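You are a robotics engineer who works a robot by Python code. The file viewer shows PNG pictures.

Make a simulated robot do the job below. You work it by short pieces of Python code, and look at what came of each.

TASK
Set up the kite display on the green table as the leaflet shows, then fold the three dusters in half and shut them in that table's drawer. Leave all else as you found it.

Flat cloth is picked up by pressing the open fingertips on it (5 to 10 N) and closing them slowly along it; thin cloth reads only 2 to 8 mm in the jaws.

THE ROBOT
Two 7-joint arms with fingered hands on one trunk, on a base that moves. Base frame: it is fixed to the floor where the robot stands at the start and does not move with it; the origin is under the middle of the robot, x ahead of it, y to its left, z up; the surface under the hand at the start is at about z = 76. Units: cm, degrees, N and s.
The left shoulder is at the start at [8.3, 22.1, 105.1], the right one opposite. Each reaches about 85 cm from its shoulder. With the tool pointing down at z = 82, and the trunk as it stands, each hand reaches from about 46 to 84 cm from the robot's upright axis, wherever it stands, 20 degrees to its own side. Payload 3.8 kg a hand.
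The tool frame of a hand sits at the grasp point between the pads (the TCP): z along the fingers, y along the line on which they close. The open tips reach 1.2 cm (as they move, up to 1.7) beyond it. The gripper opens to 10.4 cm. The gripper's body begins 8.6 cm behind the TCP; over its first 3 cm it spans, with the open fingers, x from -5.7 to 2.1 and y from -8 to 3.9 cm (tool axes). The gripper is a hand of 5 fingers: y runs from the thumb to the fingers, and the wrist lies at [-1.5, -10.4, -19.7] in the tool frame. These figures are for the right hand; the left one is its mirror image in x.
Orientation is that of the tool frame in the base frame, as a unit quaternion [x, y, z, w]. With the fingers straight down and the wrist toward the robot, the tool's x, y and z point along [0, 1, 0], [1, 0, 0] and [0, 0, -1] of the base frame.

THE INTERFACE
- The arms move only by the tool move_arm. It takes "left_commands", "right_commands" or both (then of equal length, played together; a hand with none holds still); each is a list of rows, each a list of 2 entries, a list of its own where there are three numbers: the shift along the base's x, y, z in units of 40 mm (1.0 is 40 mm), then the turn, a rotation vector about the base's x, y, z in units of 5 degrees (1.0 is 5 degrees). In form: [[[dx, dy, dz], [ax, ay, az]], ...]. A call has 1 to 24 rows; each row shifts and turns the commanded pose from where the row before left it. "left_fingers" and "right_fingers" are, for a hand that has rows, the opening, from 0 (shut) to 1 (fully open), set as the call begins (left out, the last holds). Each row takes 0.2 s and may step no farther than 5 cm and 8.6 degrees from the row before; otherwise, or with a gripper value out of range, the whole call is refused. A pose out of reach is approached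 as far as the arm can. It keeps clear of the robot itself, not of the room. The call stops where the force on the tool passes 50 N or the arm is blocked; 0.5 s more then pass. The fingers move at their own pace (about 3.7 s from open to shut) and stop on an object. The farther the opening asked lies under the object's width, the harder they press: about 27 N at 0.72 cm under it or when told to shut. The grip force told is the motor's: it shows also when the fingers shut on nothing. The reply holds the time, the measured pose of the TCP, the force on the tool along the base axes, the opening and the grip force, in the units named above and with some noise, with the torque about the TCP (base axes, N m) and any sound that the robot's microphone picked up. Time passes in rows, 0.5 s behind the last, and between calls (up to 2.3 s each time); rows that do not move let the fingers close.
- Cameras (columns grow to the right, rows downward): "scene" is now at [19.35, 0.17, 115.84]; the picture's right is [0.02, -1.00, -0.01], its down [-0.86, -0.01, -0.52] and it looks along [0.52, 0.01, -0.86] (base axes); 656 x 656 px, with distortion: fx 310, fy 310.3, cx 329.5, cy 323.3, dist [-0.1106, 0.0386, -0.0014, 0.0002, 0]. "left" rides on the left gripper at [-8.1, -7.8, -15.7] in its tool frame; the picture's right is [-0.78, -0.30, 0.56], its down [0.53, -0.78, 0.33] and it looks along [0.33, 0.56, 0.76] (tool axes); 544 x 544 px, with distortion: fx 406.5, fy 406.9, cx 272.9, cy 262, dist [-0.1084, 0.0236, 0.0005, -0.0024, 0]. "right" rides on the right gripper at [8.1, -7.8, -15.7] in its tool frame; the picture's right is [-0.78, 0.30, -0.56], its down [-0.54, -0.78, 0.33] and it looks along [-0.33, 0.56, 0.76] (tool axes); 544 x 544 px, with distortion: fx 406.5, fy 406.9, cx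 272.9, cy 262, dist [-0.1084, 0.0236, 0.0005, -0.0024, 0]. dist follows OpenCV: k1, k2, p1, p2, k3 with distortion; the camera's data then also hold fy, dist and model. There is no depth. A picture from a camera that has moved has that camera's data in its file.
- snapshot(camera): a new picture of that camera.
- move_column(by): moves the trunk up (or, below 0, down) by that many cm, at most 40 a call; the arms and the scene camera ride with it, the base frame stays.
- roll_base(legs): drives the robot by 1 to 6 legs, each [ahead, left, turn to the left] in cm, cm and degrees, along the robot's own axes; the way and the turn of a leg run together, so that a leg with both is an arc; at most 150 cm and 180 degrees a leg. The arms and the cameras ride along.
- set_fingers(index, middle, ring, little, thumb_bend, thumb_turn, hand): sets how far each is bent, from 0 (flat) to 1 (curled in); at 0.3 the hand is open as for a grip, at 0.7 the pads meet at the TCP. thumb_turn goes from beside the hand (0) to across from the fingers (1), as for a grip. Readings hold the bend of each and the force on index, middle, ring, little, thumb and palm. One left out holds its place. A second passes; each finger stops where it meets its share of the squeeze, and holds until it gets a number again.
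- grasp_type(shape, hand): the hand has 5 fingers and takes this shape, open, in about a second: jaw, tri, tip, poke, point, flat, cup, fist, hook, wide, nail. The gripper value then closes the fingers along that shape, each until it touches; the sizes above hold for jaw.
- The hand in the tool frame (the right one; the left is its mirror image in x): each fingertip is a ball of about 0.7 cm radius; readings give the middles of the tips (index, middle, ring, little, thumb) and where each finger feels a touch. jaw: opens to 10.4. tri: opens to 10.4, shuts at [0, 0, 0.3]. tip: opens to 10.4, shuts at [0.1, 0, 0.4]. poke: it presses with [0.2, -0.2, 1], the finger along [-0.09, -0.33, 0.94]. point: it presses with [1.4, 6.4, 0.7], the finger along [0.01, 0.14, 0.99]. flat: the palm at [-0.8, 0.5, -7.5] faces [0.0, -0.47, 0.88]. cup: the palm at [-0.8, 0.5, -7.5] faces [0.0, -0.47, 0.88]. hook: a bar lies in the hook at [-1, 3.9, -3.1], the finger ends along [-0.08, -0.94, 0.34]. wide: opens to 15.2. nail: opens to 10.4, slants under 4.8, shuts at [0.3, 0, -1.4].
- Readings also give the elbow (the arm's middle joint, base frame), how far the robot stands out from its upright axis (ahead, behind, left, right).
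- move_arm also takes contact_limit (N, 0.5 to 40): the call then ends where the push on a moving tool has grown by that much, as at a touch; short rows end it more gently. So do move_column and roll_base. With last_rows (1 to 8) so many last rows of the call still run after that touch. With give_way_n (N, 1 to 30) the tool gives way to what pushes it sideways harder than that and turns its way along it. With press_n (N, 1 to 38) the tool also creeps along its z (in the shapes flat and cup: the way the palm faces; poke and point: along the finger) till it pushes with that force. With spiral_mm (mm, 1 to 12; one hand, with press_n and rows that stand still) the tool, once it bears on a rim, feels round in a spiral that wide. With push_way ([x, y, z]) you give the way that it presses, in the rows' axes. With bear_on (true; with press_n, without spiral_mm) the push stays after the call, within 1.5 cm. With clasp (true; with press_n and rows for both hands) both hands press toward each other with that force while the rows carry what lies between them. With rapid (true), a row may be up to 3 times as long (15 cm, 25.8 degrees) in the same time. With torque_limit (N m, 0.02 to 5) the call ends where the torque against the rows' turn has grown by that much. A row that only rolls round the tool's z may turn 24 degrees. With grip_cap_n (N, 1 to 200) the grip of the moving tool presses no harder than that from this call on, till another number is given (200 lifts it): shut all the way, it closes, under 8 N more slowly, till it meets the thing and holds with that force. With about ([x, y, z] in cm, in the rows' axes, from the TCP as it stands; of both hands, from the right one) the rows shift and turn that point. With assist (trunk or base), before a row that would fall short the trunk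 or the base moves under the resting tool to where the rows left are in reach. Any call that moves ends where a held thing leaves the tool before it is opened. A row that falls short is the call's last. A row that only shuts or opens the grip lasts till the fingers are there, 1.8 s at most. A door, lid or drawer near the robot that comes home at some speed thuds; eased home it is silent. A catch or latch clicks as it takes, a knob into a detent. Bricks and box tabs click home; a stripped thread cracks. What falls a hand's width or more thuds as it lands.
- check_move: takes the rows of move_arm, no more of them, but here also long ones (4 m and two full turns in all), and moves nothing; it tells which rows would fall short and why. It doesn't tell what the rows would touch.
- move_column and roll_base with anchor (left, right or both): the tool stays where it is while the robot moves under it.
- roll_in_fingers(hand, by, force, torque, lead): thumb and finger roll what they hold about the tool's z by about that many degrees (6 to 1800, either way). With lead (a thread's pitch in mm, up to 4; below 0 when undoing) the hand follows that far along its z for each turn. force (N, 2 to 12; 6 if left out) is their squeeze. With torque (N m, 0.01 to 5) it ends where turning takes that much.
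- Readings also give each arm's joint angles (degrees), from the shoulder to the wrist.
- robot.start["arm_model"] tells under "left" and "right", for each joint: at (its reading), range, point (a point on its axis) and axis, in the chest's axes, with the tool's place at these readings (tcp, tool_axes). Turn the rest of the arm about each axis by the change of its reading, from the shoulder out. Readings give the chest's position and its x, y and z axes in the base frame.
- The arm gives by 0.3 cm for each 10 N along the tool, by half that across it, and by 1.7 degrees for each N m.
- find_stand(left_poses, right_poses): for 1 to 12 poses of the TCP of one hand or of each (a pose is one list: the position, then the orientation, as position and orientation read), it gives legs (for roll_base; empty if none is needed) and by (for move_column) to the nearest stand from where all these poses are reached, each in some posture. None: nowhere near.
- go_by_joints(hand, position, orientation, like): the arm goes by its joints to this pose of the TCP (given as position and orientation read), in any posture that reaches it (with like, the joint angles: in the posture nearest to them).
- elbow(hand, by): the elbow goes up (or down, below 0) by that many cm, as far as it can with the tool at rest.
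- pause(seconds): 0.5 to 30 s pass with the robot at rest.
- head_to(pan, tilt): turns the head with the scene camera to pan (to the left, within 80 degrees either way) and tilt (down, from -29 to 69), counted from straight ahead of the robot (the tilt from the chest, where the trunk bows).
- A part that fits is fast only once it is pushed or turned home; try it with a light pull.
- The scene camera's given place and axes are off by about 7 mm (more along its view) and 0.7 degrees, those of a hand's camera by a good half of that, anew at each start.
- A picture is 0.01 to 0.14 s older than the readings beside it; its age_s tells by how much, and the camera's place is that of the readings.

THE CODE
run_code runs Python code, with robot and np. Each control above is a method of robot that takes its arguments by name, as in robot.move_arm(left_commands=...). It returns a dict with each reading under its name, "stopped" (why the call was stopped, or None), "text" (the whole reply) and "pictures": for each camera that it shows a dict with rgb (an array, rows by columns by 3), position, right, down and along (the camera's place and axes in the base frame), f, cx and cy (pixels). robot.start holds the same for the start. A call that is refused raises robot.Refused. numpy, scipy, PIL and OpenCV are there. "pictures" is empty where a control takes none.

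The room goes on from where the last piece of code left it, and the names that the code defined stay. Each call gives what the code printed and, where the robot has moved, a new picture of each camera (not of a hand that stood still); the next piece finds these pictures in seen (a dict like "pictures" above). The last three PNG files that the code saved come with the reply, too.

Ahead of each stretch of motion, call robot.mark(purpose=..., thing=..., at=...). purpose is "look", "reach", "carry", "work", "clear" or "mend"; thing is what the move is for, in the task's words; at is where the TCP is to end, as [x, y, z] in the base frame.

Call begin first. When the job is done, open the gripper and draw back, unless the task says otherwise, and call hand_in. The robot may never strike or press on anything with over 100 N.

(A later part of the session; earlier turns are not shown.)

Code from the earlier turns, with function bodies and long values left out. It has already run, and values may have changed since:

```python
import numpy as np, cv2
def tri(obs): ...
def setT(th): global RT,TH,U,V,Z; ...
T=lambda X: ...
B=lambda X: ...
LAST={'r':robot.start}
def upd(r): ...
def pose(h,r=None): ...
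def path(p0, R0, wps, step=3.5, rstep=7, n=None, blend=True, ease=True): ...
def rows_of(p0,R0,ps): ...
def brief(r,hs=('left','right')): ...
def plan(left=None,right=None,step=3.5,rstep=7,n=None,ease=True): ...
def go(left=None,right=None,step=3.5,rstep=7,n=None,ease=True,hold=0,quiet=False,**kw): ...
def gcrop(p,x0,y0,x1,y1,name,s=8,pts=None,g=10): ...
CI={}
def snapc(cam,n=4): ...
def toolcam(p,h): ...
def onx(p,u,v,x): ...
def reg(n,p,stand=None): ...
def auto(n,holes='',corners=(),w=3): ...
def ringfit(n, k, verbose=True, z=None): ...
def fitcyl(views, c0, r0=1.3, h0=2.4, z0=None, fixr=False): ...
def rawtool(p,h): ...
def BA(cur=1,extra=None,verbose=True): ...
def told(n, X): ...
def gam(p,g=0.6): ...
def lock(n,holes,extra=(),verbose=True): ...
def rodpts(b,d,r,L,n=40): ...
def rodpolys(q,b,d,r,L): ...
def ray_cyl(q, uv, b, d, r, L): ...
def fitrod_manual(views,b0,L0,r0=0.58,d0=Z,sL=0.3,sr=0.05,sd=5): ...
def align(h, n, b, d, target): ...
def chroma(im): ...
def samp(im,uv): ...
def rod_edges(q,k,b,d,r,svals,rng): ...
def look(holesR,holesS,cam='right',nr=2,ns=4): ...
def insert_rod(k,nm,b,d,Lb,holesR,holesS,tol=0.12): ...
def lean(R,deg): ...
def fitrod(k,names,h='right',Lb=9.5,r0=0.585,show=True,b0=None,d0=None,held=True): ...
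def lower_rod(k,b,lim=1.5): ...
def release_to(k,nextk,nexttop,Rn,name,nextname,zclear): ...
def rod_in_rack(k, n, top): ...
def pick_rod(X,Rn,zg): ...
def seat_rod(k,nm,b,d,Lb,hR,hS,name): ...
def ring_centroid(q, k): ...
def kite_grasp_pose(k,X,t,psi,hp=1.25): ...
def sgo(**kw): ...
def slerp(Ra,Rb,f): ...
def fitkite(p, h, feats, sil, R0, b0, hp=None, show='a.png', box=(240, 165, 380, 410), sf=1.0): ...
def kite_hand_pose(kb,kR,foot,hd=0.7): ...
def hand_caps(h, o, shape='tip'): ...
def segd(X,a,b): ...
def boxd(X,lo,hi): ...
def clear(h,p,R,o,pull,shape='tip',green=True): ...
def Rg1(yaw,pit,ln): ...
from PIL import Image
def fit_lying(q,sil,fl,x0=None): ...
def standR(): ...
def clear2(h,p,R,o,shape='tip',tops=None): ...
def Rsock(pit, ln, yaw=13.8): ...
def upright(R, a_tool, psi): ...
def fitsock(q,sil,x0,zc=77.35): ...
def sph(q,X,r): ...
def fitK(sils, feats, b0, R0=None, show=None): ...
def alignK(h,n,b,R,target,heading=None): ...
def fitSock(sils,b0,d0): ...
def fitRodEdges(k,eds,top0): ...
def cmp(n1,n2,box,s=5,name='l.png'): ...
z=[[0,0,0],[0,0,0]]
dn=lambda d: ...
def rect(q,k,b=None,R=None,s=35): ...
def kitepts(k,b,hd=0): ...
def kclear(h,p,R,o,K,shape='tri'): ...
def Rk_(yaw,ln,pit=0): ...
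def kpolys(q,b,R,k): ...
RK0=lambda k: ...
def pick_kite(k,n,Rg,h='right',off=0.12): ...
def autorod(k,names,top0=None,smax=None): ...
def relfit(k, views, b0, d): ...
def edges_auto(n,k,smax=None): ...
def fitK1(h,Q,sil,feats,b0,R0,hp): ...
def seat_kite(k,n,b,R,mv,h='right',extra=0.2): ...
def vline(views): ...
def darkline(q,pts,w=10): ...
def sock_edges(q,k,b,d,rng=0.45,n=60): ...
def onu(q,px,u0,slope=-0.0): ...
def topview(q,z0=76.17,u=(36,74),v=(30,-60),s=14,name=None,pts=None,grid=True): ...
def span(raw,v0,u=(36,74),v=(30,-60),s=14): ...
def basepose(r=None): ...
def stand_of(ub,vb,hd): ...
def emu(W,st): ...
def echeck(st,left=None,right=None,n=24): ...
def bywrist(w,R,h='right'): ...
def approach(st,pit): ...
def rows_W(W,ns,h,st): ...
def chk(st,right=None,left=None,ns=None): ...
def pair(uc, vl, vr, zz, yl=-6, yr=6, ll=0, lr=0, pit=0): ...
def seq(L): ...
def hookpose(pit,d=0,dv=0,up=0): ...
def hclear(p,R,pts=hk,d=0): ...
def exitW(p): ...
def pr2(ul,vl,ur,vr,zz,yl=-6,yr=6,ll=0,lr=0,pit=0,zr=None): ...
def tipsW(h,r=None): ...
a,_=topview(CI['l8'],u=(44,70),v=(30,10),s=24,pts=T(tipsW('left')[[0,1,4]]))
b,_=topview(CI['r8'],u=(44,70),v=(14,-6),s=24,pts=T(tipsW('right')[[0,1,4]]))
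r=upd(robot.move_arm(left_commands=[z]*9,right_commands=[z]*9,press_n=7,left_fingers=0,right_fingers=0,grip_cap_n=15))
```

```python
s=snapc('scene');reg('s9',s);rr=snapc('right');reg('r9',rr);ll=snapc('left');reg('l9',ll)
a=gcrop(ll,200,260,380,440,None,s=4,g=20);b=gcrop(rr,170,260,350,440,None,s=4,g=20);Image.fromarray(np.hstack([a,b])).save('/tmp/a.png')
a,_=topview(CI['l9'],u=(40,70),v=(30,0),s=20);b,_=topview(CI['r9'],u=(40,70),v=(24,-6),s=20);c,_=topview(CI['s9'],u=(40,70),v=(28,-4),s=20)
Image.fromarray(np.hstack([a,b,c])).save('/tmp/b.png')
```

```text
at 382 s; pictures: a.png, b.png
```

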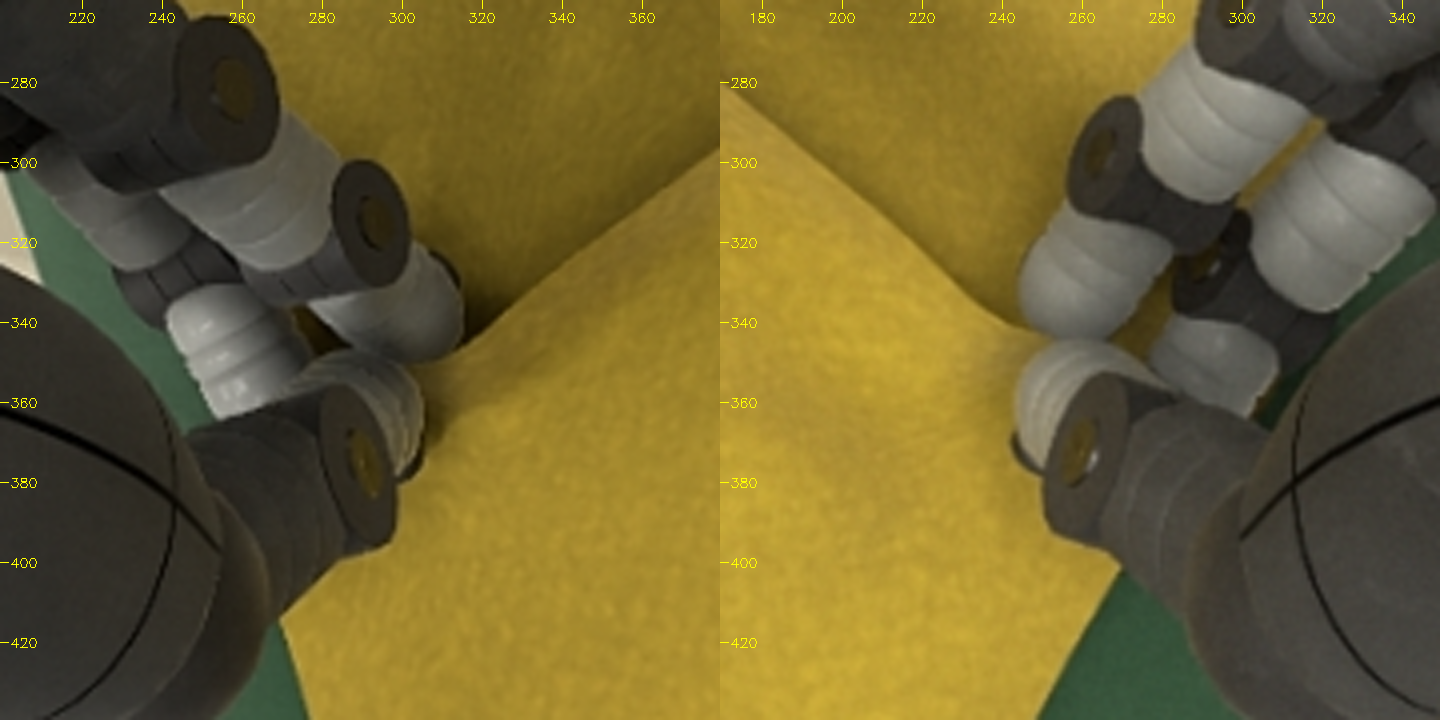

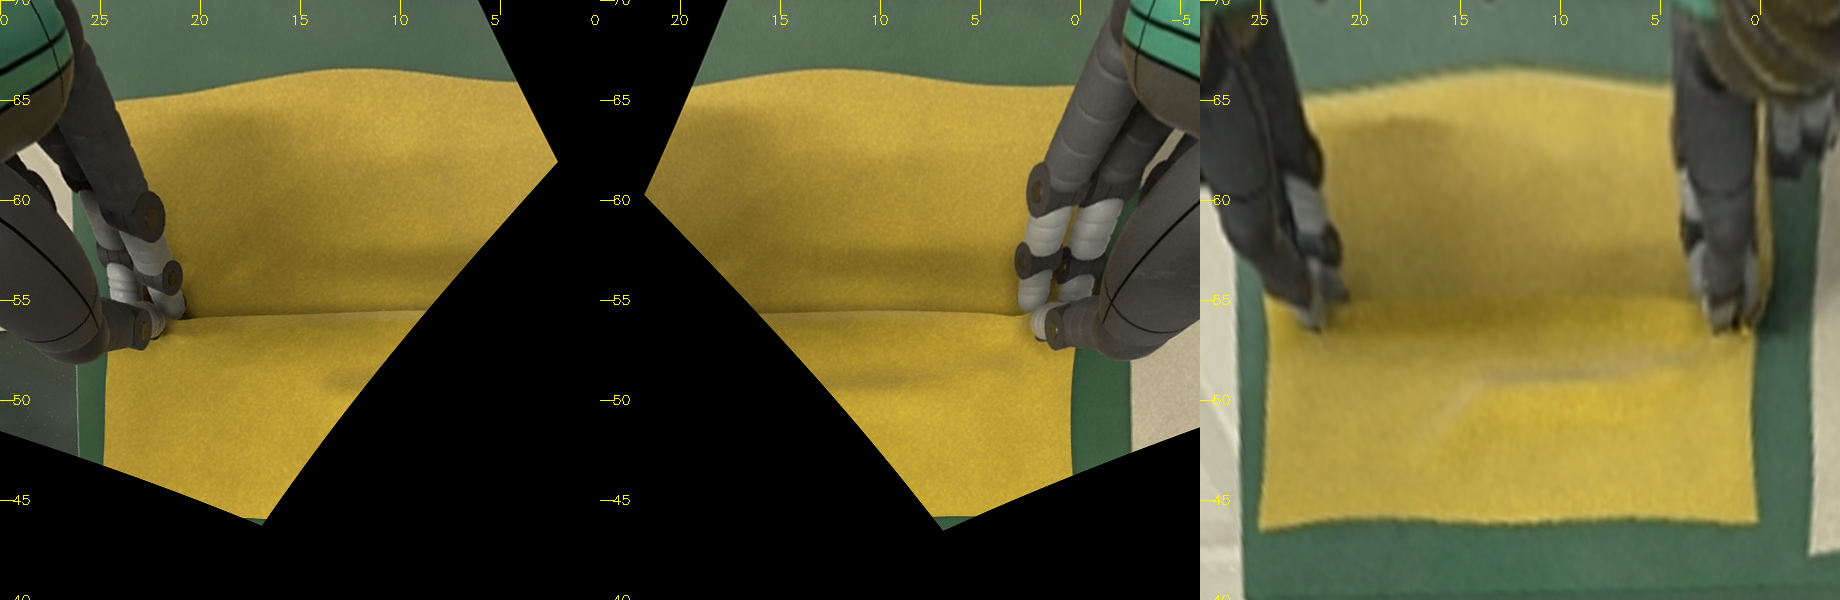

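```python
pl,Rl=pose('left');prr,Rr=pose('right')
robot.mark(purpose='work',thing='yellow duster',at=(prr+Z*12).round(1).tolist())
r=go(left=[(pl+Z*3.2,Rl)],right=[(prr+Z*3.2,Rr)],n=4,ease=False);print(r['left_fingertips'],r['right_fingertips'])
```

```text
t 383.6 stopped: None
  * left joints allow a turn about the tool's z of [90.0, -100.0]
  * right joints allow a turn about the tool's z of [80.0, -90.0]
  left T [54.45 22.34 79.88] F(T) [-0.36 -1.47 -0.2 ] M [0.02, -0.07, 0.01] w 0.0 g 14.8 ff [0.1, 0.0, 0.0, 0.0, 0.0, 0.0] 
     q [113.7, 38.1, -111.8, 86.2, 67.9, -48.2, 54.5] elb [ 19.32  44.72 108.11]
  right T [54.51  1.82 79.93] F(T) [-0.3   1.41 -0.3 ] M [0.06, -0.03, -0.01] w 0.22 g 14.8 ff [0.0, 0.1, 0.1, 0.1, 0.0, 0.0] 
     q [80.6, 24.6, -65.2, 82.5, 39.6, -74.1, 46.3] elb [ 22.29 -25.01  95.1 ]
[[-1.08, -0.12, 0.29], [0.87, 0.25, 0.25], [2.51, -0.42, -6.62], [3.71, -0.49, -7.06], [-0.11, -0.7, 0.13]] [[0.8, 0.41, 0.29], [-0.98, -0.31, 0.19], [-2.6, -0.46, -6.63], [-3.64, -0.65, -7.08], [0.33, -0.8, 0.13]]
at 384 s; pictures: scene, right, left
```

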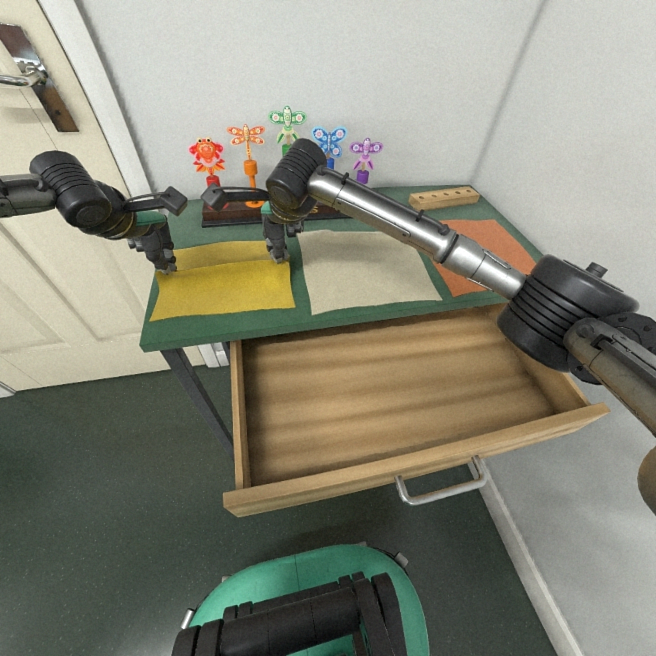

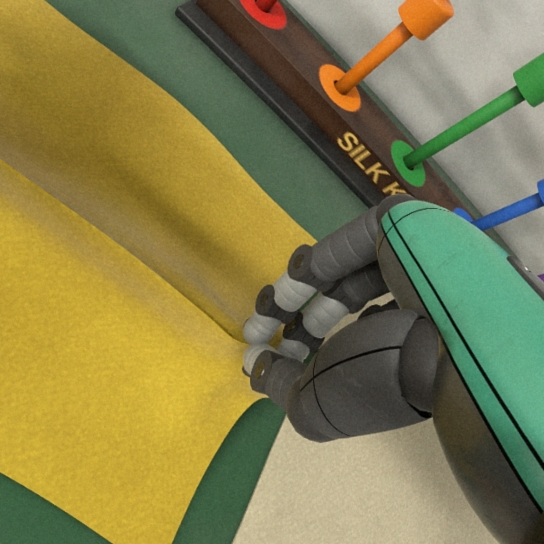

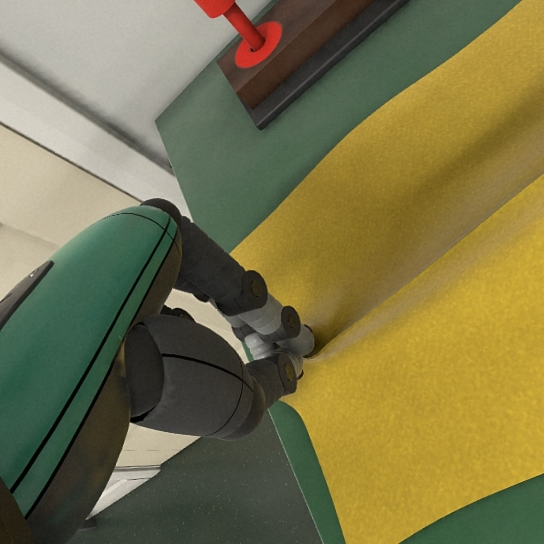

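```python
A2=pr2(54.0,22.2,54.05,2.0,91)
r=sgo(left=[A2[0]],right=[A2[1]],n=7);print(r['left_fingertips'],r['right_fingertips'])
s=snapc('scene');reg('s10',s);rr=snapc('right');reg('r10',rr);ll=snapc('left');reg('l10',ll)
gcrop(s,100,120,340,360,'/tmp/a.png',s=4,g=20)
```

```text
t 385.7 stopped: stopped in row 3 (right hand): the held thing left the tool; the commanded pose is now the measured one
  * left joints allow a turn about the tool's z of [90.0, -100.0]
  * right joints allow a turn about the tool's z of [90.0, -90.0]
  * stopped in row 3 (right hand) the held thing left the tool; the commanded pose is now the measured one
  left T [54.22 22.36 84.01] F(T) [-0.63  0.03  0.4 ] M [0.03, -0.05, 0.02] w 0.0 g 15.2 ff [0.0, 0.0, 0.0, 0.0, 0.0, 0.0] 
     q [117.9, 39.1, -110.7, 87.6, 72.1, -51.6, 51.8] elb [ 18.76  45.17 109.91]
  right T [54.34  1.88 84.08] F(T) [ 0.08 -0.35 -0.4 ] M [0.06, 0.01, 0.02] w 0.22 g 9.7 ff [0.0, 0.0, 0.1, 0.0, 0.0, 0.1] 
     q [83.6, 24.4, -63.0, 83.8, 41.9, -78.6, 45.3] elb [ 22.85 -24.93  96.6 ]
[[-0.67, -0.2, 0.27], [0.99, 0.12, 0.26], [2.51, -0.42, -6.62], [3.71, -0.49, -7.06], [0.19, -0.43, 0.12]] [[0.76, 0.52, 0.36], [-0.96, -0.57, 0.01], [-2.6, -0.46, -6.63], [-3.64, -0.65, -7.08], [0.12, -0.35, 0.0]]
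at 386 s; pictures: scene, right, left, a.png
```

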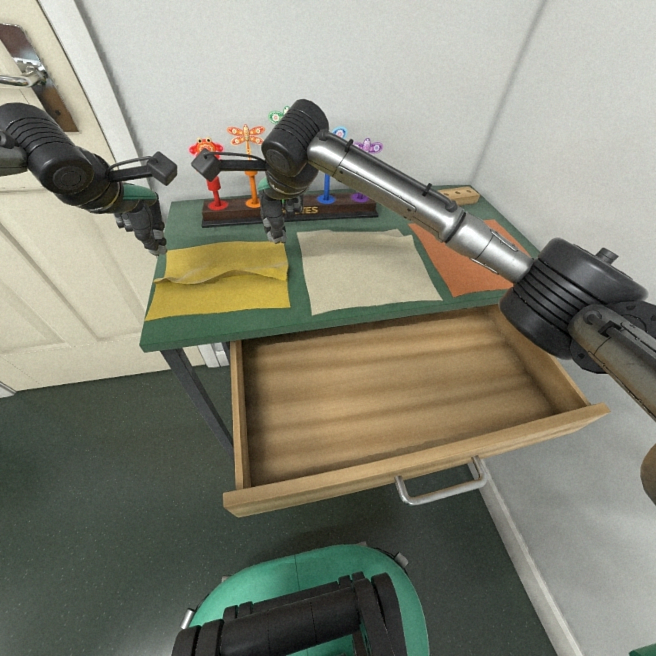

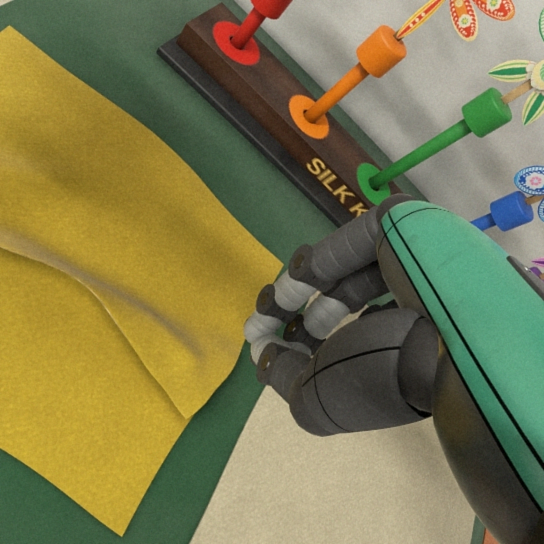

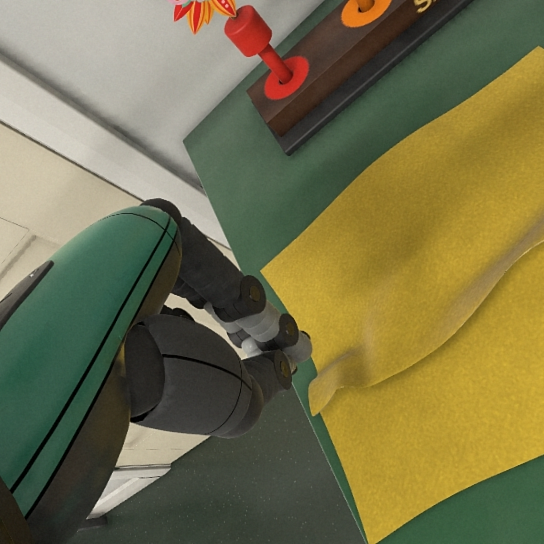

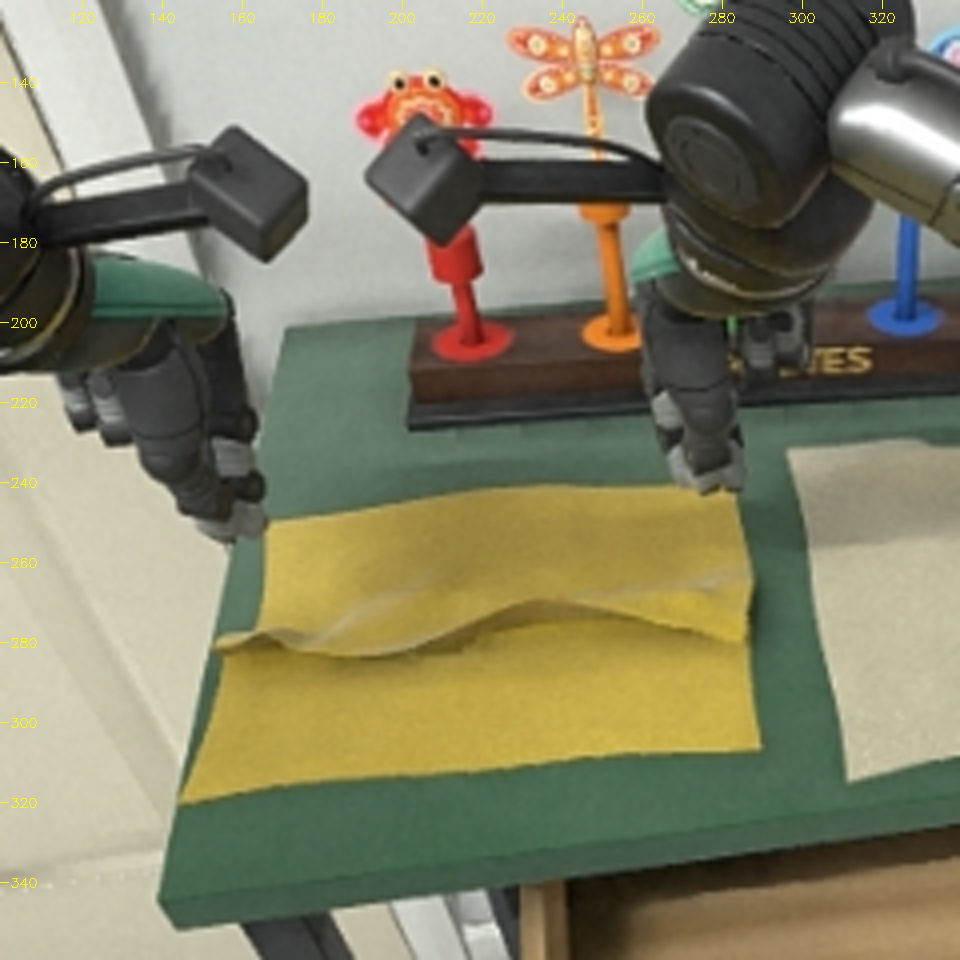

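```python
a,_=topview(CI['l10'],u=(40,70),v=(30,0),s=20);b,_=topview(CI['r10'],u=(40,70),v=(24,-6),s=20);c,_=topview(CI['s10'],u=(40,70),v=(28,-4),s=20)
Image.fromarray(np.hstack([a,b,c])).save('/tmp/b.png')
a=gcrop(ll,280,220,544,440,None,s=3,g=20);b=gcrop(rr,0,220,264,440,None,s=3,g=20);Image.fromarray(np.hstack([a,b])).save('/tmp/a.png')
print('left crest end',T(tri([(CI['l10'],313,414),(CI['s10'],153.5,281.5)])[0]).round(2),'right',T(tri([(CI['r10'],188,418),(CI['s10'],285.5,279.5)])[0]).round(2))
```

```text
left crest end [52.47 24.73 78.4 ] right [51.35  1.11 76.63]
at 386 s; pictures: b.png, a.png
```

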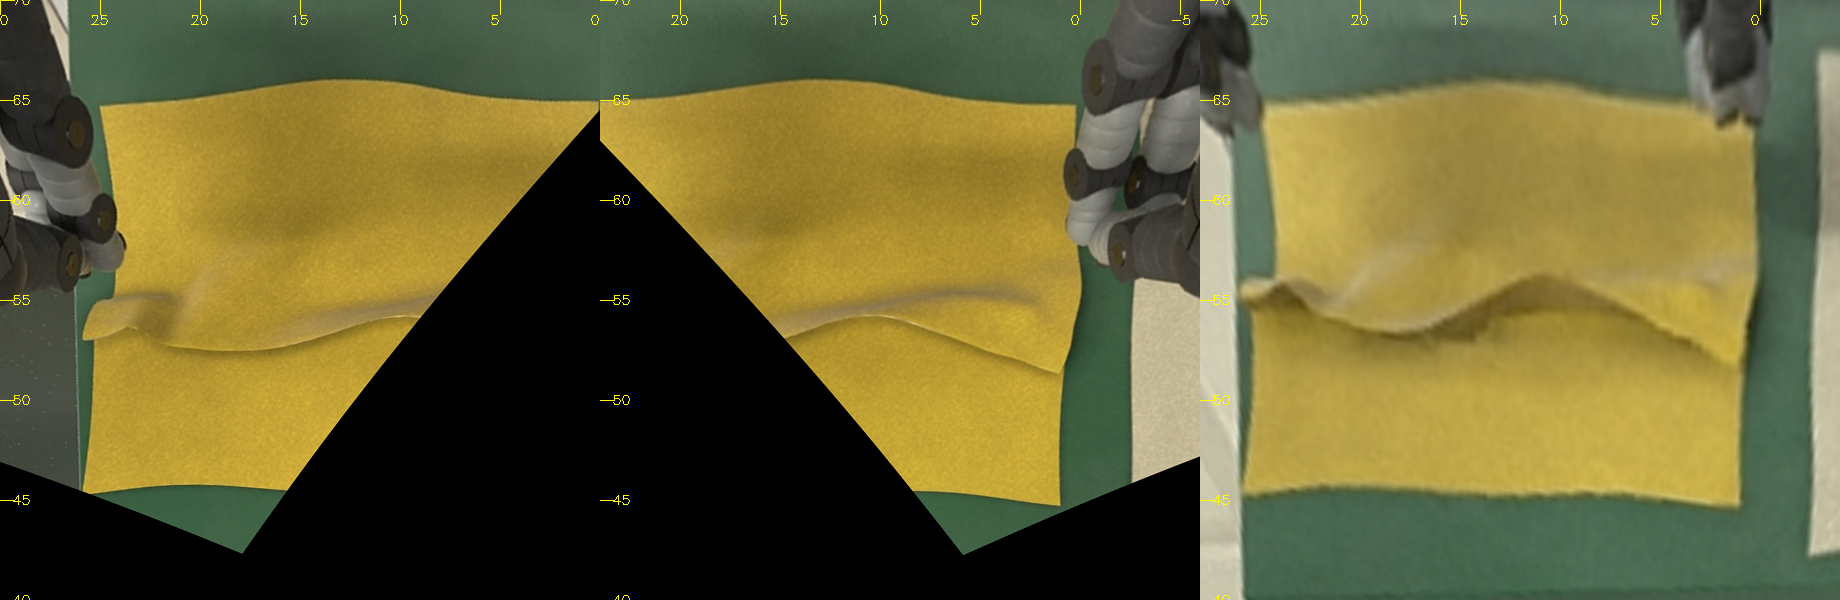

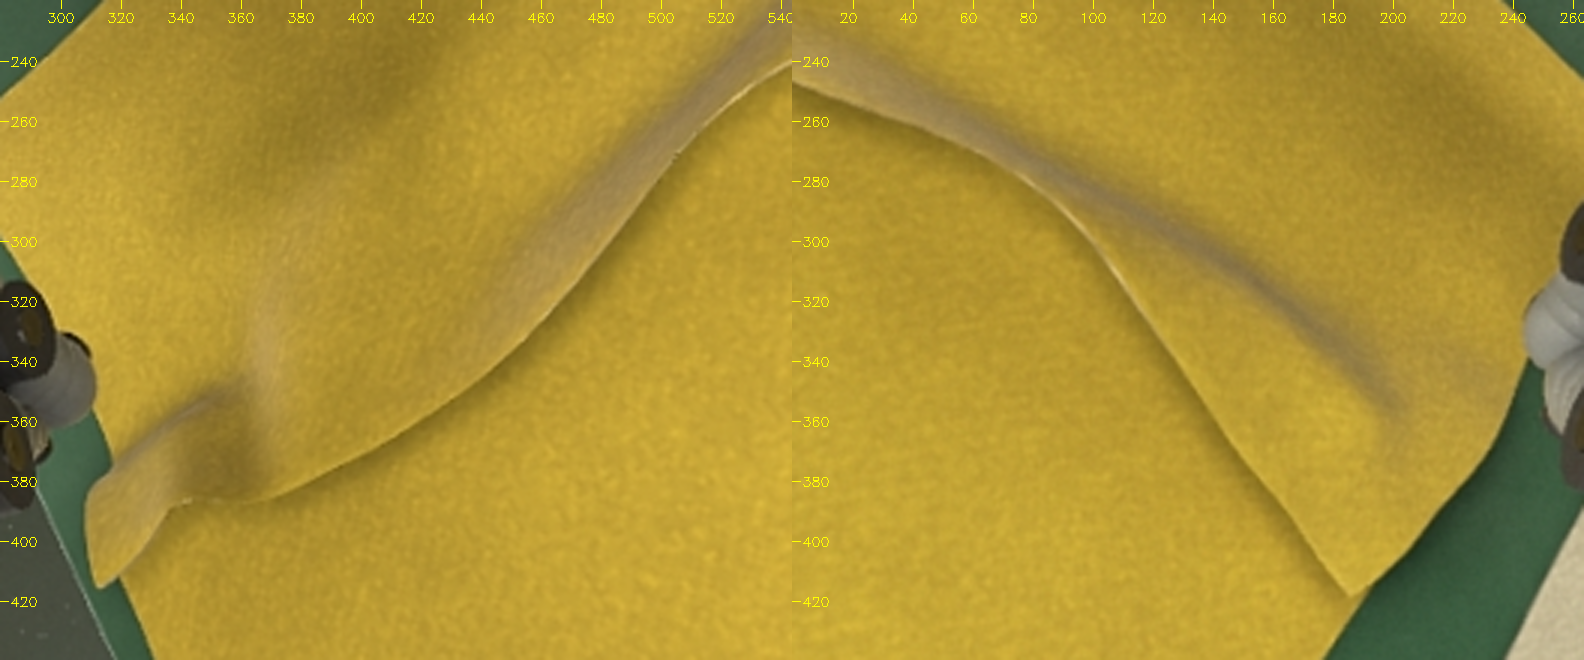

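```python
A=pr2(53.85,22.3,53.7,2.8,77.7);A1=pr2(53.85,22.3,53.7,2.8,81.5)
robot.mark(purpose='mend',thing='yellow duster',at=A[1][0].round(1).tolist())
print(robot.check_move(**plan(left=[A1[0],A[0]],right=[A1[1],A[1]],n=6))['text'][:200])
pl,Rl=pose('left');prr,Rr=pose('right')
c={}
for h,a1,a in (('left',A1[0],A[0]),('right',A1[1],A[1])):
    P=path(*pose(h),[a1],n=8,ease=False)+path(*a1,[a],n=3,ease=False)
    c[h+'_commands']=rows_of(*pose(h),P)
r=upd(robot.move_arm(**c,left_fingers=0.5,right_fingers=0.5));brief(r)
print(T(tipsW('left'))[[0,1,4]].round(1),T(tipsW('right'))[[0,1,4]].round(1))
```

```text
every row is in reach
left fingertips at the last pose, as now bent (base frame): [[42.0, 39.6, 77.5], [41.7, 41.5, 77.5], [40.8, 42.7, 84.3], [40.4, 43.9, 84.8], [41.5, 40.5, 77.6]]
right fingertips 
t 388.5 stopped: None
  * left joints allow a turn about the tool's z of [90.0, -100.0]
  * right joints allow a turn about the tool's z of [90.0, -90.0]
  left T [53.89 22.32 77.8 ] F(T) [-0.52  0.31  0.4 ] M [-0.02, -0.04, -0.01] w 5.24 g 0.0 ff [0.0, 0.0, 0.0, 0.1, 0.1, 0.0] 
     q [112.4, 38.0, -113.6, 86.8, 65.4, -46.3, 57.2] elb [ 19.34  44.71 107.51]
  right T [53.69  2.81 77.72] F(T) [-0.09  0.04 -0.2 ] M [0.02, -0.01, 0.0] w 5.15 g 0.0 ff [0.0, 0.0, 0.0, 0.1, 0.0, 0.0] 
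     q [77.6, 23.9, -65.4, 83.1, 36.8, -72.8, 48.1] elb [ 21.89 -24.64  93.81]
[[57.1 21.1 77.4]
 [57.3 23.  77.4]
 [50.5 22.6 77.5]] [[56.8  4.1 77.3]
 [57.1  2.5 77.3]
 [50.3  2.3 77.5]]
at 389 s; pictures: scene, right, left
```

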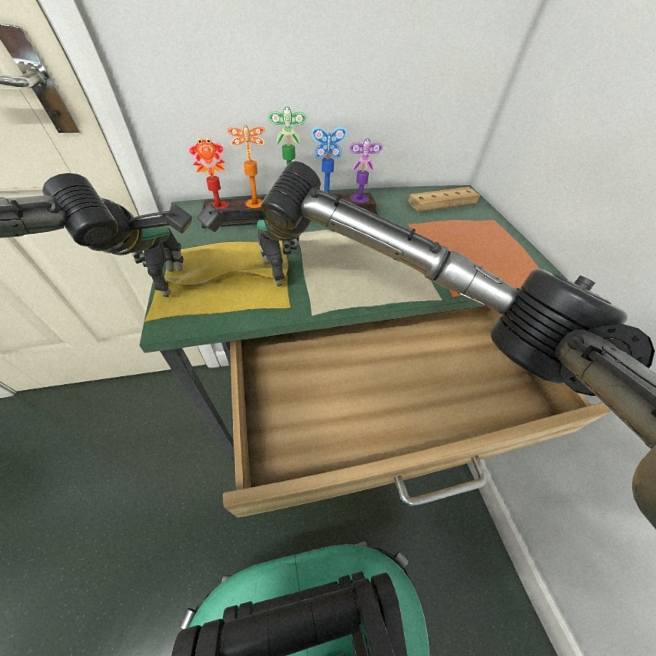

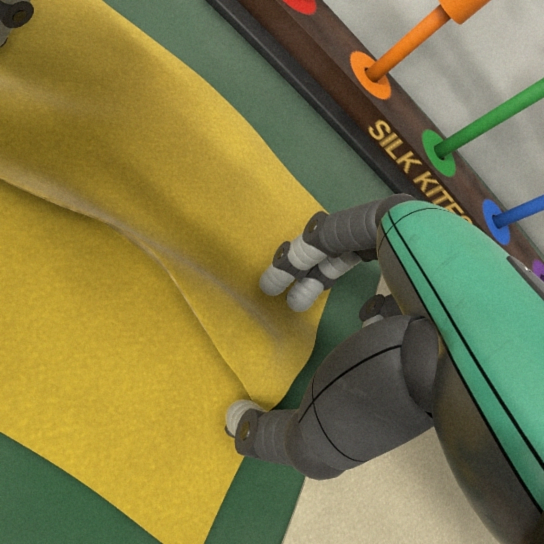

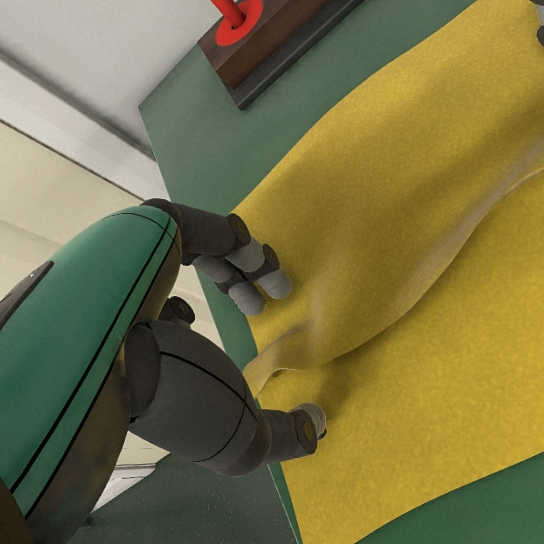

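```python
r=upd(robot.move_arm(left_commands=[z]*3,right_commands=[z]*3,press_n=7));brief(r)
r=upd(robot.move_arm(left_commands=[z]*9,right_commands=[z]*9,press_n=7,left_fingers=1.0,right_fingers=1.0));brief(r)
print(T(tipsW('left'))[[0,1,4]].round(1),T(tipsW('right'))[[0,1,4]].round(1))
def views(n,u=(38,72),vl=(30,0),vr=(24,-6),vs=(28,-4),z0=76.17,s=18,name='/tmp/b.png'):
    for c,k in (('scene','s'),('left','l'),('right','r')): reg(k+n,snapc(c))
    ims=[topview(CI[k+n],z0=z0,u=u,v=v,s=s)[0] for k,v in (('l',vl),('r',vr),('s',vs))]
    Image.fromarray(np.hstack(ims)).save(name)
views('11')
```

```text
t 389.6 stopped: None
  * left_mean force [-0.4, 0.13, 1.32]
  * right_mean force [-0.2, -0.22, 1.76]
  * left joints allow a turn about the tool's z of [90.0, -100.0]
  * right joints allow a turn about the tool's z of [80.0, -90.0]
  left T [53.82 22.34 77.12] F(T) [-0.    0.54  4.4 ] M [0.02, -0.03, 0.01] w 5.19 g 0.0 ff [0.0, 0.0, 0.1, 0.0, 0.2, 0.0] 
     q [111.5, 37.8, -113.7, 86.4, 64.6, -45.7, 57.7] elb [ 19.43  44.69 107.2 ]
  right T [53.65  2.87 77.14] F(T) [-0.57 -0.63  5.1 ] M [0.11, -0.13, 0.0] w 5.15 g 0.0 ff [0.0, 0.0, 0.0, 0.1, 0.0, 0.0] 
     q [76.9, 23.8, -65.6, 82.9, 35.9, -72.0, 48.4] elb [ 21.72 -24.54  93.5 ]
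t 396.7 stopped: None
  * left_mean force [0.94, 0.68, 6.7]
  * right_mean force [0.22, 0.9, 6.92]
  * left joints allow a turn about the tool's z of [90.0, -100.0]
  * right joints allow a turn about the tool's z of [80.0, -90.0]
  left T [53.95 22.26 77.  ] F(T) [0.59 0.41 6.3 ] M [0.1, -0.42, -0.04] w 9.9 g 0.1 ff [0.0, 0.1, 0.1, 0.0, 0.0, 0.1] 
     q [111.1, 37.8, -113.6, 86.6, 62.8, -45.2, 58.8] elb [ 19.41  44.7  107.01]
  right T [53.64  2.86 77.09] F(T) [-0.72  0.07  7.2 ] M [0.17, -0.41, 0.01] w 9.7 g 0.0 ff [0.0, 0.0, 0.1, 0.1, 0.0, 0.0] 
     q [76.5, 23.9, -65.5, 83.2, 35.3, -71.5, 48.6] elb [ 21.68 -24.66  93.41]
[[59.6 20.8 76.8]
 [60.  22.6 76.7]
 [48.1 22.8 76.8]] [[59.3  4.5 76.9]
 [59.6  2.7 76.8]
 [47.8  2.1 76.9]]
at 397 s; pictures: scene, right, left, b.png
```

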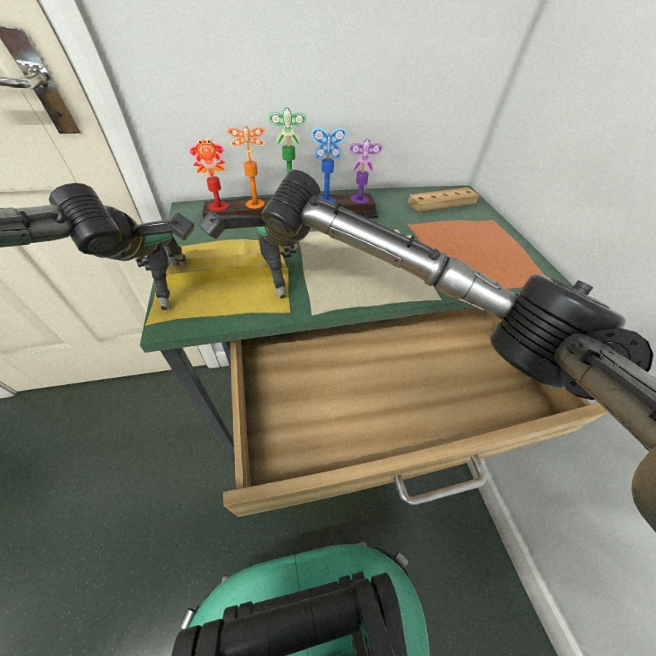

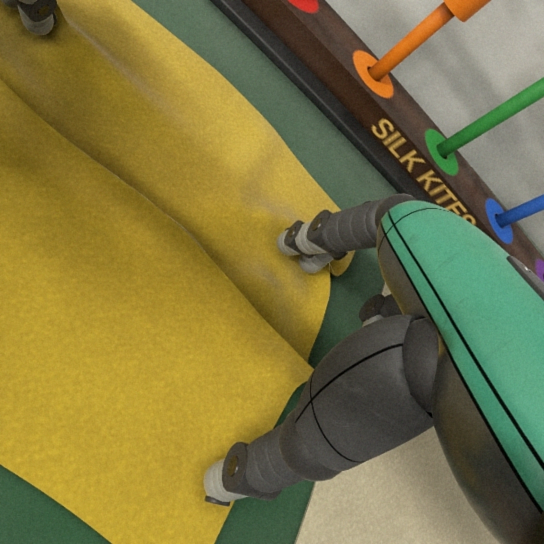

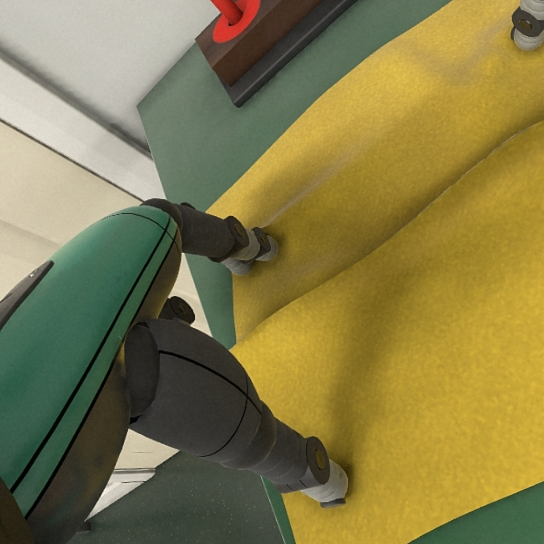

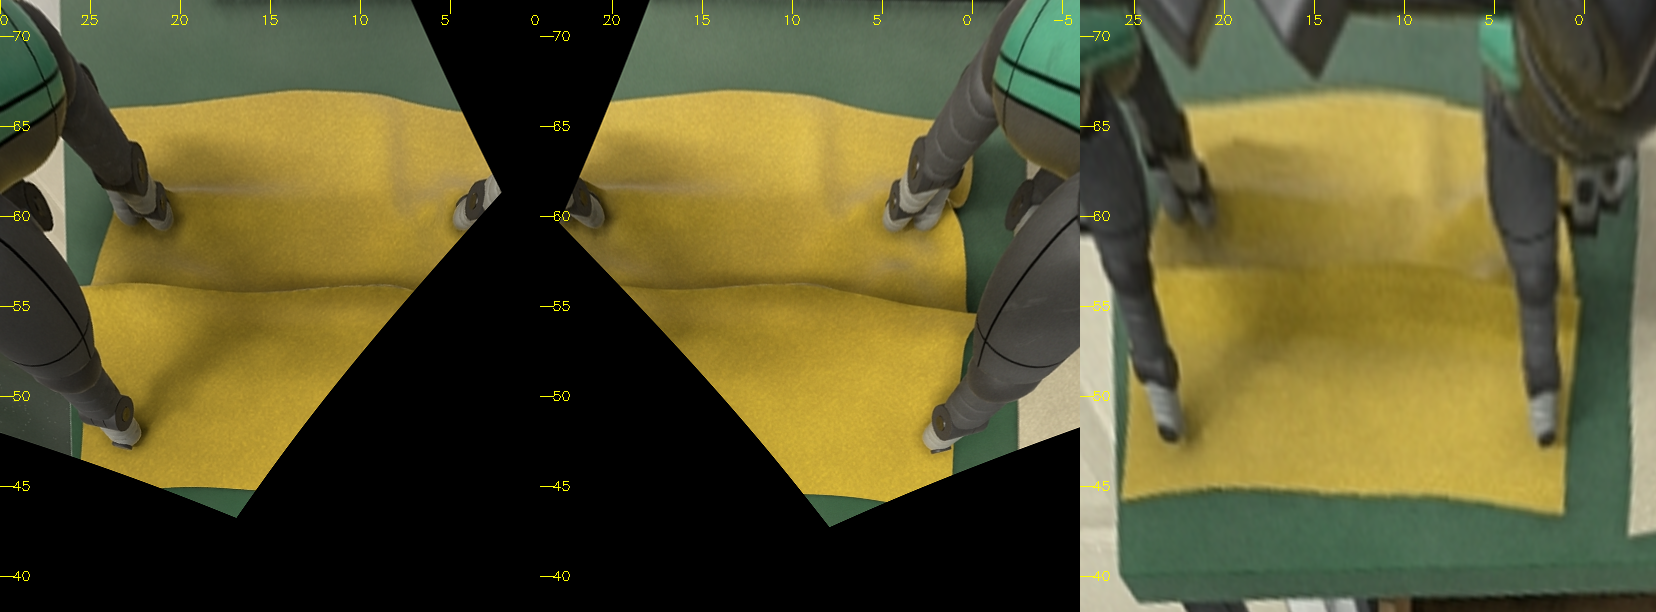

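```python
A=pr2(55.5,22.2,55.0,2.7,77.55,pit=1)
c={}
for h,a in (('left',A[0]),('right',A[1])):
    p,R=pose(h)
    P=[(p+Z*1.2,R)]+path(p+Z*1.2,R,[(a[0]+Z*0.8,a[1])],n=5,ease=False)+path(a[0]+Z*0.8,a[1],[a],n=2,ease=False)
    c[h+'_commands']=rows_of(p,R,P)
r=upd(robot.move_arm(**{k:v[:1] for k,v in c.items()}))
r=upd(robot.move_arm(**{k:v[1:] for k,v in c.items()},left_fingers=0.55,right_fingers=0.55));brief(r)
r=upd(robot.move_arm(left_commands=[z]*4,right_commands=[z]*4,press_n=8));brief(r)
print(T(tipsW('left'))[[0,1,4]].round(1),T(tipsW('right'))[[0,1,4]].round(1))
views('12')
```

```text
t 399.8 stopped: None
  * left joints allow a turn about the tool's z of [80.0, -90.0]
  * right joints allow a turn about the tool's z of [80.0, -80.0]
  left T [55.37 22.22 77.13] F(T) [-0.47  0.18  1.7 ] M [0.04, -0.12, 0.02] w 5.6 g 0.0 ff [0.0, 0.0, 0.0, 0.1, 0.0, 0.0] 
     q [110.1, 35.7, -112.1, 81.9, 66.3, -45.4, 54.6] elb [ 20.14  43.76 106.71]
  right T [55.03  2.66 77.2 ] F(T) [ 0.11 -0.26  2.6 ] M [0.06, -0.1, 0.0] w 5.69 g 0.1 ff [0.0, 0.0, 0.0, 0.1, 0.0, 0.0] 
     q [77.8, 21.8, -65.0, 78.7, 36.1, -71.6, 46.5] elb [ 22.16 -23.68  93.8 ]
t 401.1 stopped: None
  * left_mean force [-0.67, 0.23, 6.44]
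  * right_mean force [0.06, -0.47, 6.52]
  * left joints allow a turn about the tool's z of [80.0, -90.0]
  * right joints allow a turn about the tool's z of [80.0, -80.0]
  left T [55.36 22.18 77.1 ] F(T) [-0.34  0.24  7.7 ] M [0.01, -0.01, 0.01] w 5.65 g 0.0 ff [0.0, 0.1, 0.0, 0.0, 0.0, 0.0] 
     q [109.8, 35.5, -112.0, 81.6, 66.2, -45.3, 54.6] elb [ 20.11  43.68 106.5 ]
  right T [55.01  2.7  77.17] F(T) [-0.57 -0.63  8.3 ] M [0.05, -0.1, 0.02] w 5.67 g 0.0 ff [0.0, 0.0, 0.1, 0.0, 0.0, 0.0] 
     q [77.6, 21.7, -65.0, 78.5, 35.8, -71.2, 46.6] elb [ 22.11 -23.55  93.7 ]
[[58.8 21.1 76.6]
 [58.9 22.8 76.8]
 [51.7 22.5 76.8]] [[58.4  4.  76.8]
 [58.6  2.2 76.8]
 [51.4  2.3 76.9]]
at 401 s; pictures: scene, right, left, b.png
```

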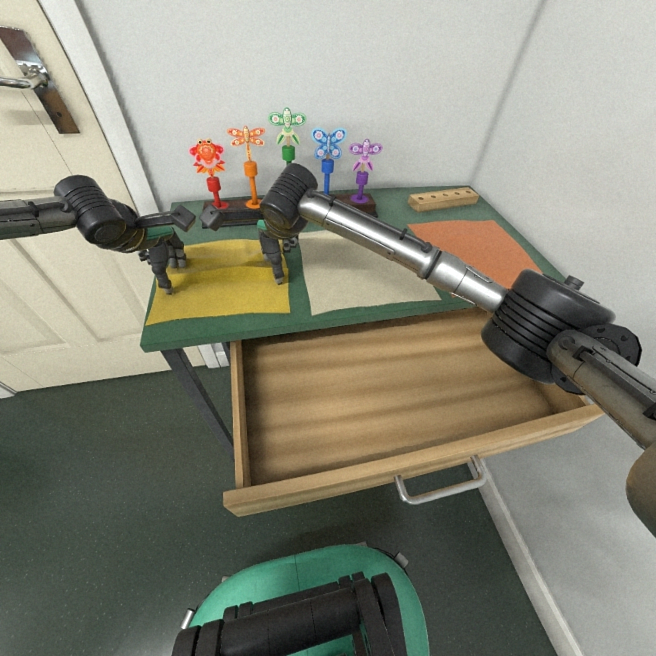

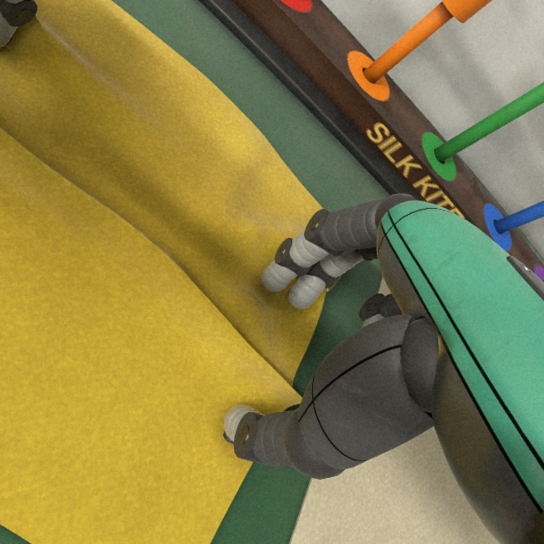

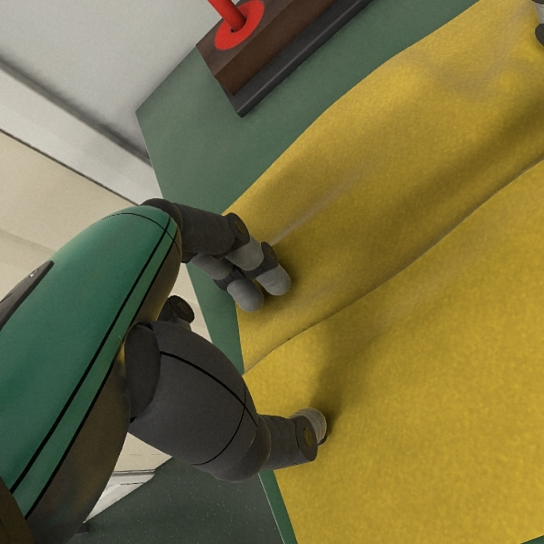

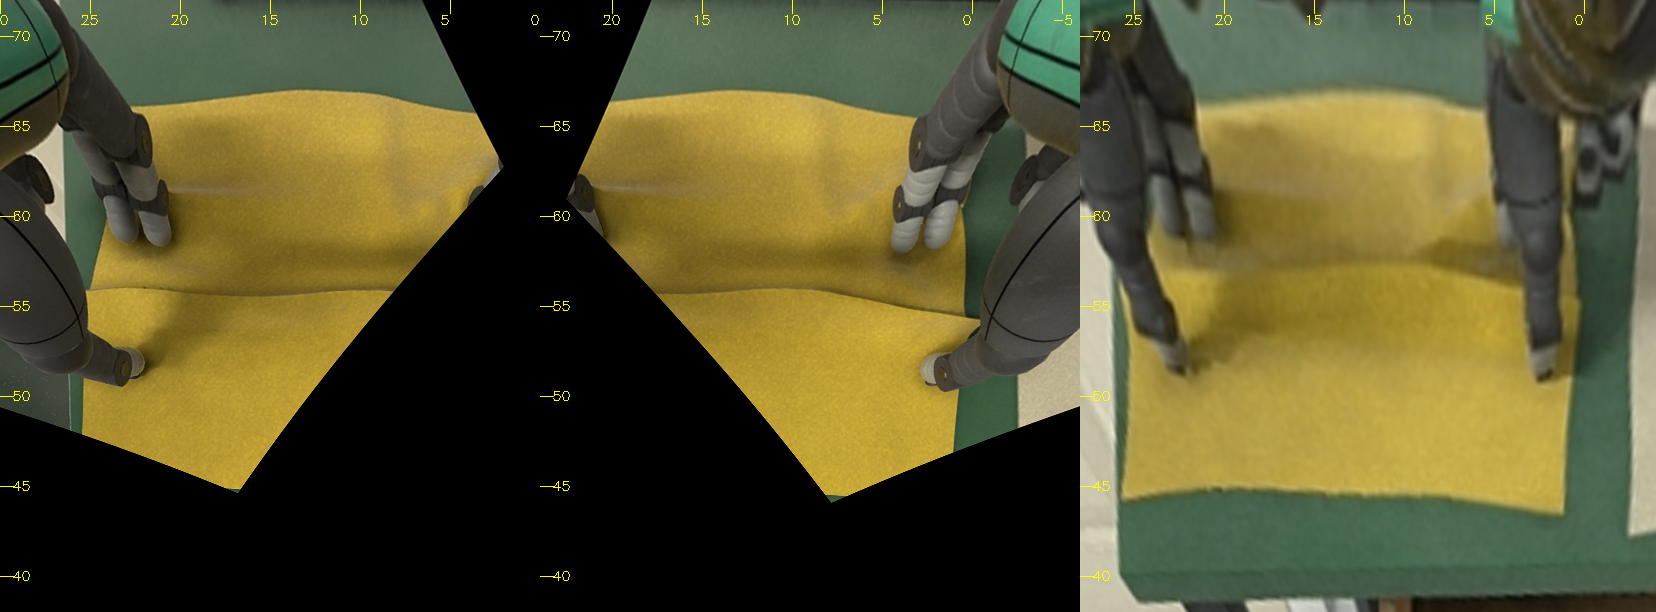

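```python
robot.mark(purpose='work',thing='yellow duster',at=pose('right')[0].round(1).tolist())
r=upd(robot.move_arm(left_commands=[z]*6,right_commands=[z]*6,press_n=8,left_fingers=0,right_fingers=0,grip_cap_n=10));brief(r);print(r['left_fingertips'],r['right_fingertips'])
views('13')
a=gcrop(CI['l13'],200,260,380,440,None,s=4,g=20);b=gcrop(CI['r13'],170,260,350,440,None,s=4,g=20);Image.fromarray(np.hstack([a,b])).save('/tmp/a.png')
```

```text
t 404.4 stopped: None
  * left_mean force [4.38, 1.41, 7.97]
  * right_mean force [3.7, 1.77, 7.73]
  * left joints allow a turn about the tool's z of [80.0, -90.0]
  * right joints allow a turn about the tool's z of [80.0, -80.0]
  left T [55.68 22.22 77.1 ] F(T) [ 4.89 -0.42  8.1 ] M [0.03, -0.22, 0.08] w 1.26 g 10.3 ff [0.1, 0.1, 0.1, 0.0, 0.0, 0.0] 
     q [109.7, 35.7, -111.8, 81.5, 65.4, -44.9, 55.1] elb [ 20.11  43.68 106.5 ]
  right T [55.23  2.7  77.15] F(T) [6.28 0.11 9.5 ] M [0.18, -0.18, -0.06] w 1.37 g 10.1 ff [0.1, 0.0, 0.0, 0.0, 0.0, 0.1] 
     q [77.5, 21.9, -64.9, 78.6, 35.6, -70.9, 46.8] elb [ 22.08 -23.65  93.7 ]
[[-0.79, 1.22, 0.44], [0.89, 0.7, 0.03], [2.52, -0.55, -6.52], [3.75, -0.5, -6.99], [-0.08, -0.69, -0.05]] [[0.87, 1.31, 0.38], [-0.87, 0.67, 0.06], [-2.48, -0.48, -6.64], [-3.73, -0.58, -7.09], [0.21, -0.63, -0.04]]
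at 405 s; pictures: scene, right, left, b.png, a.png
```

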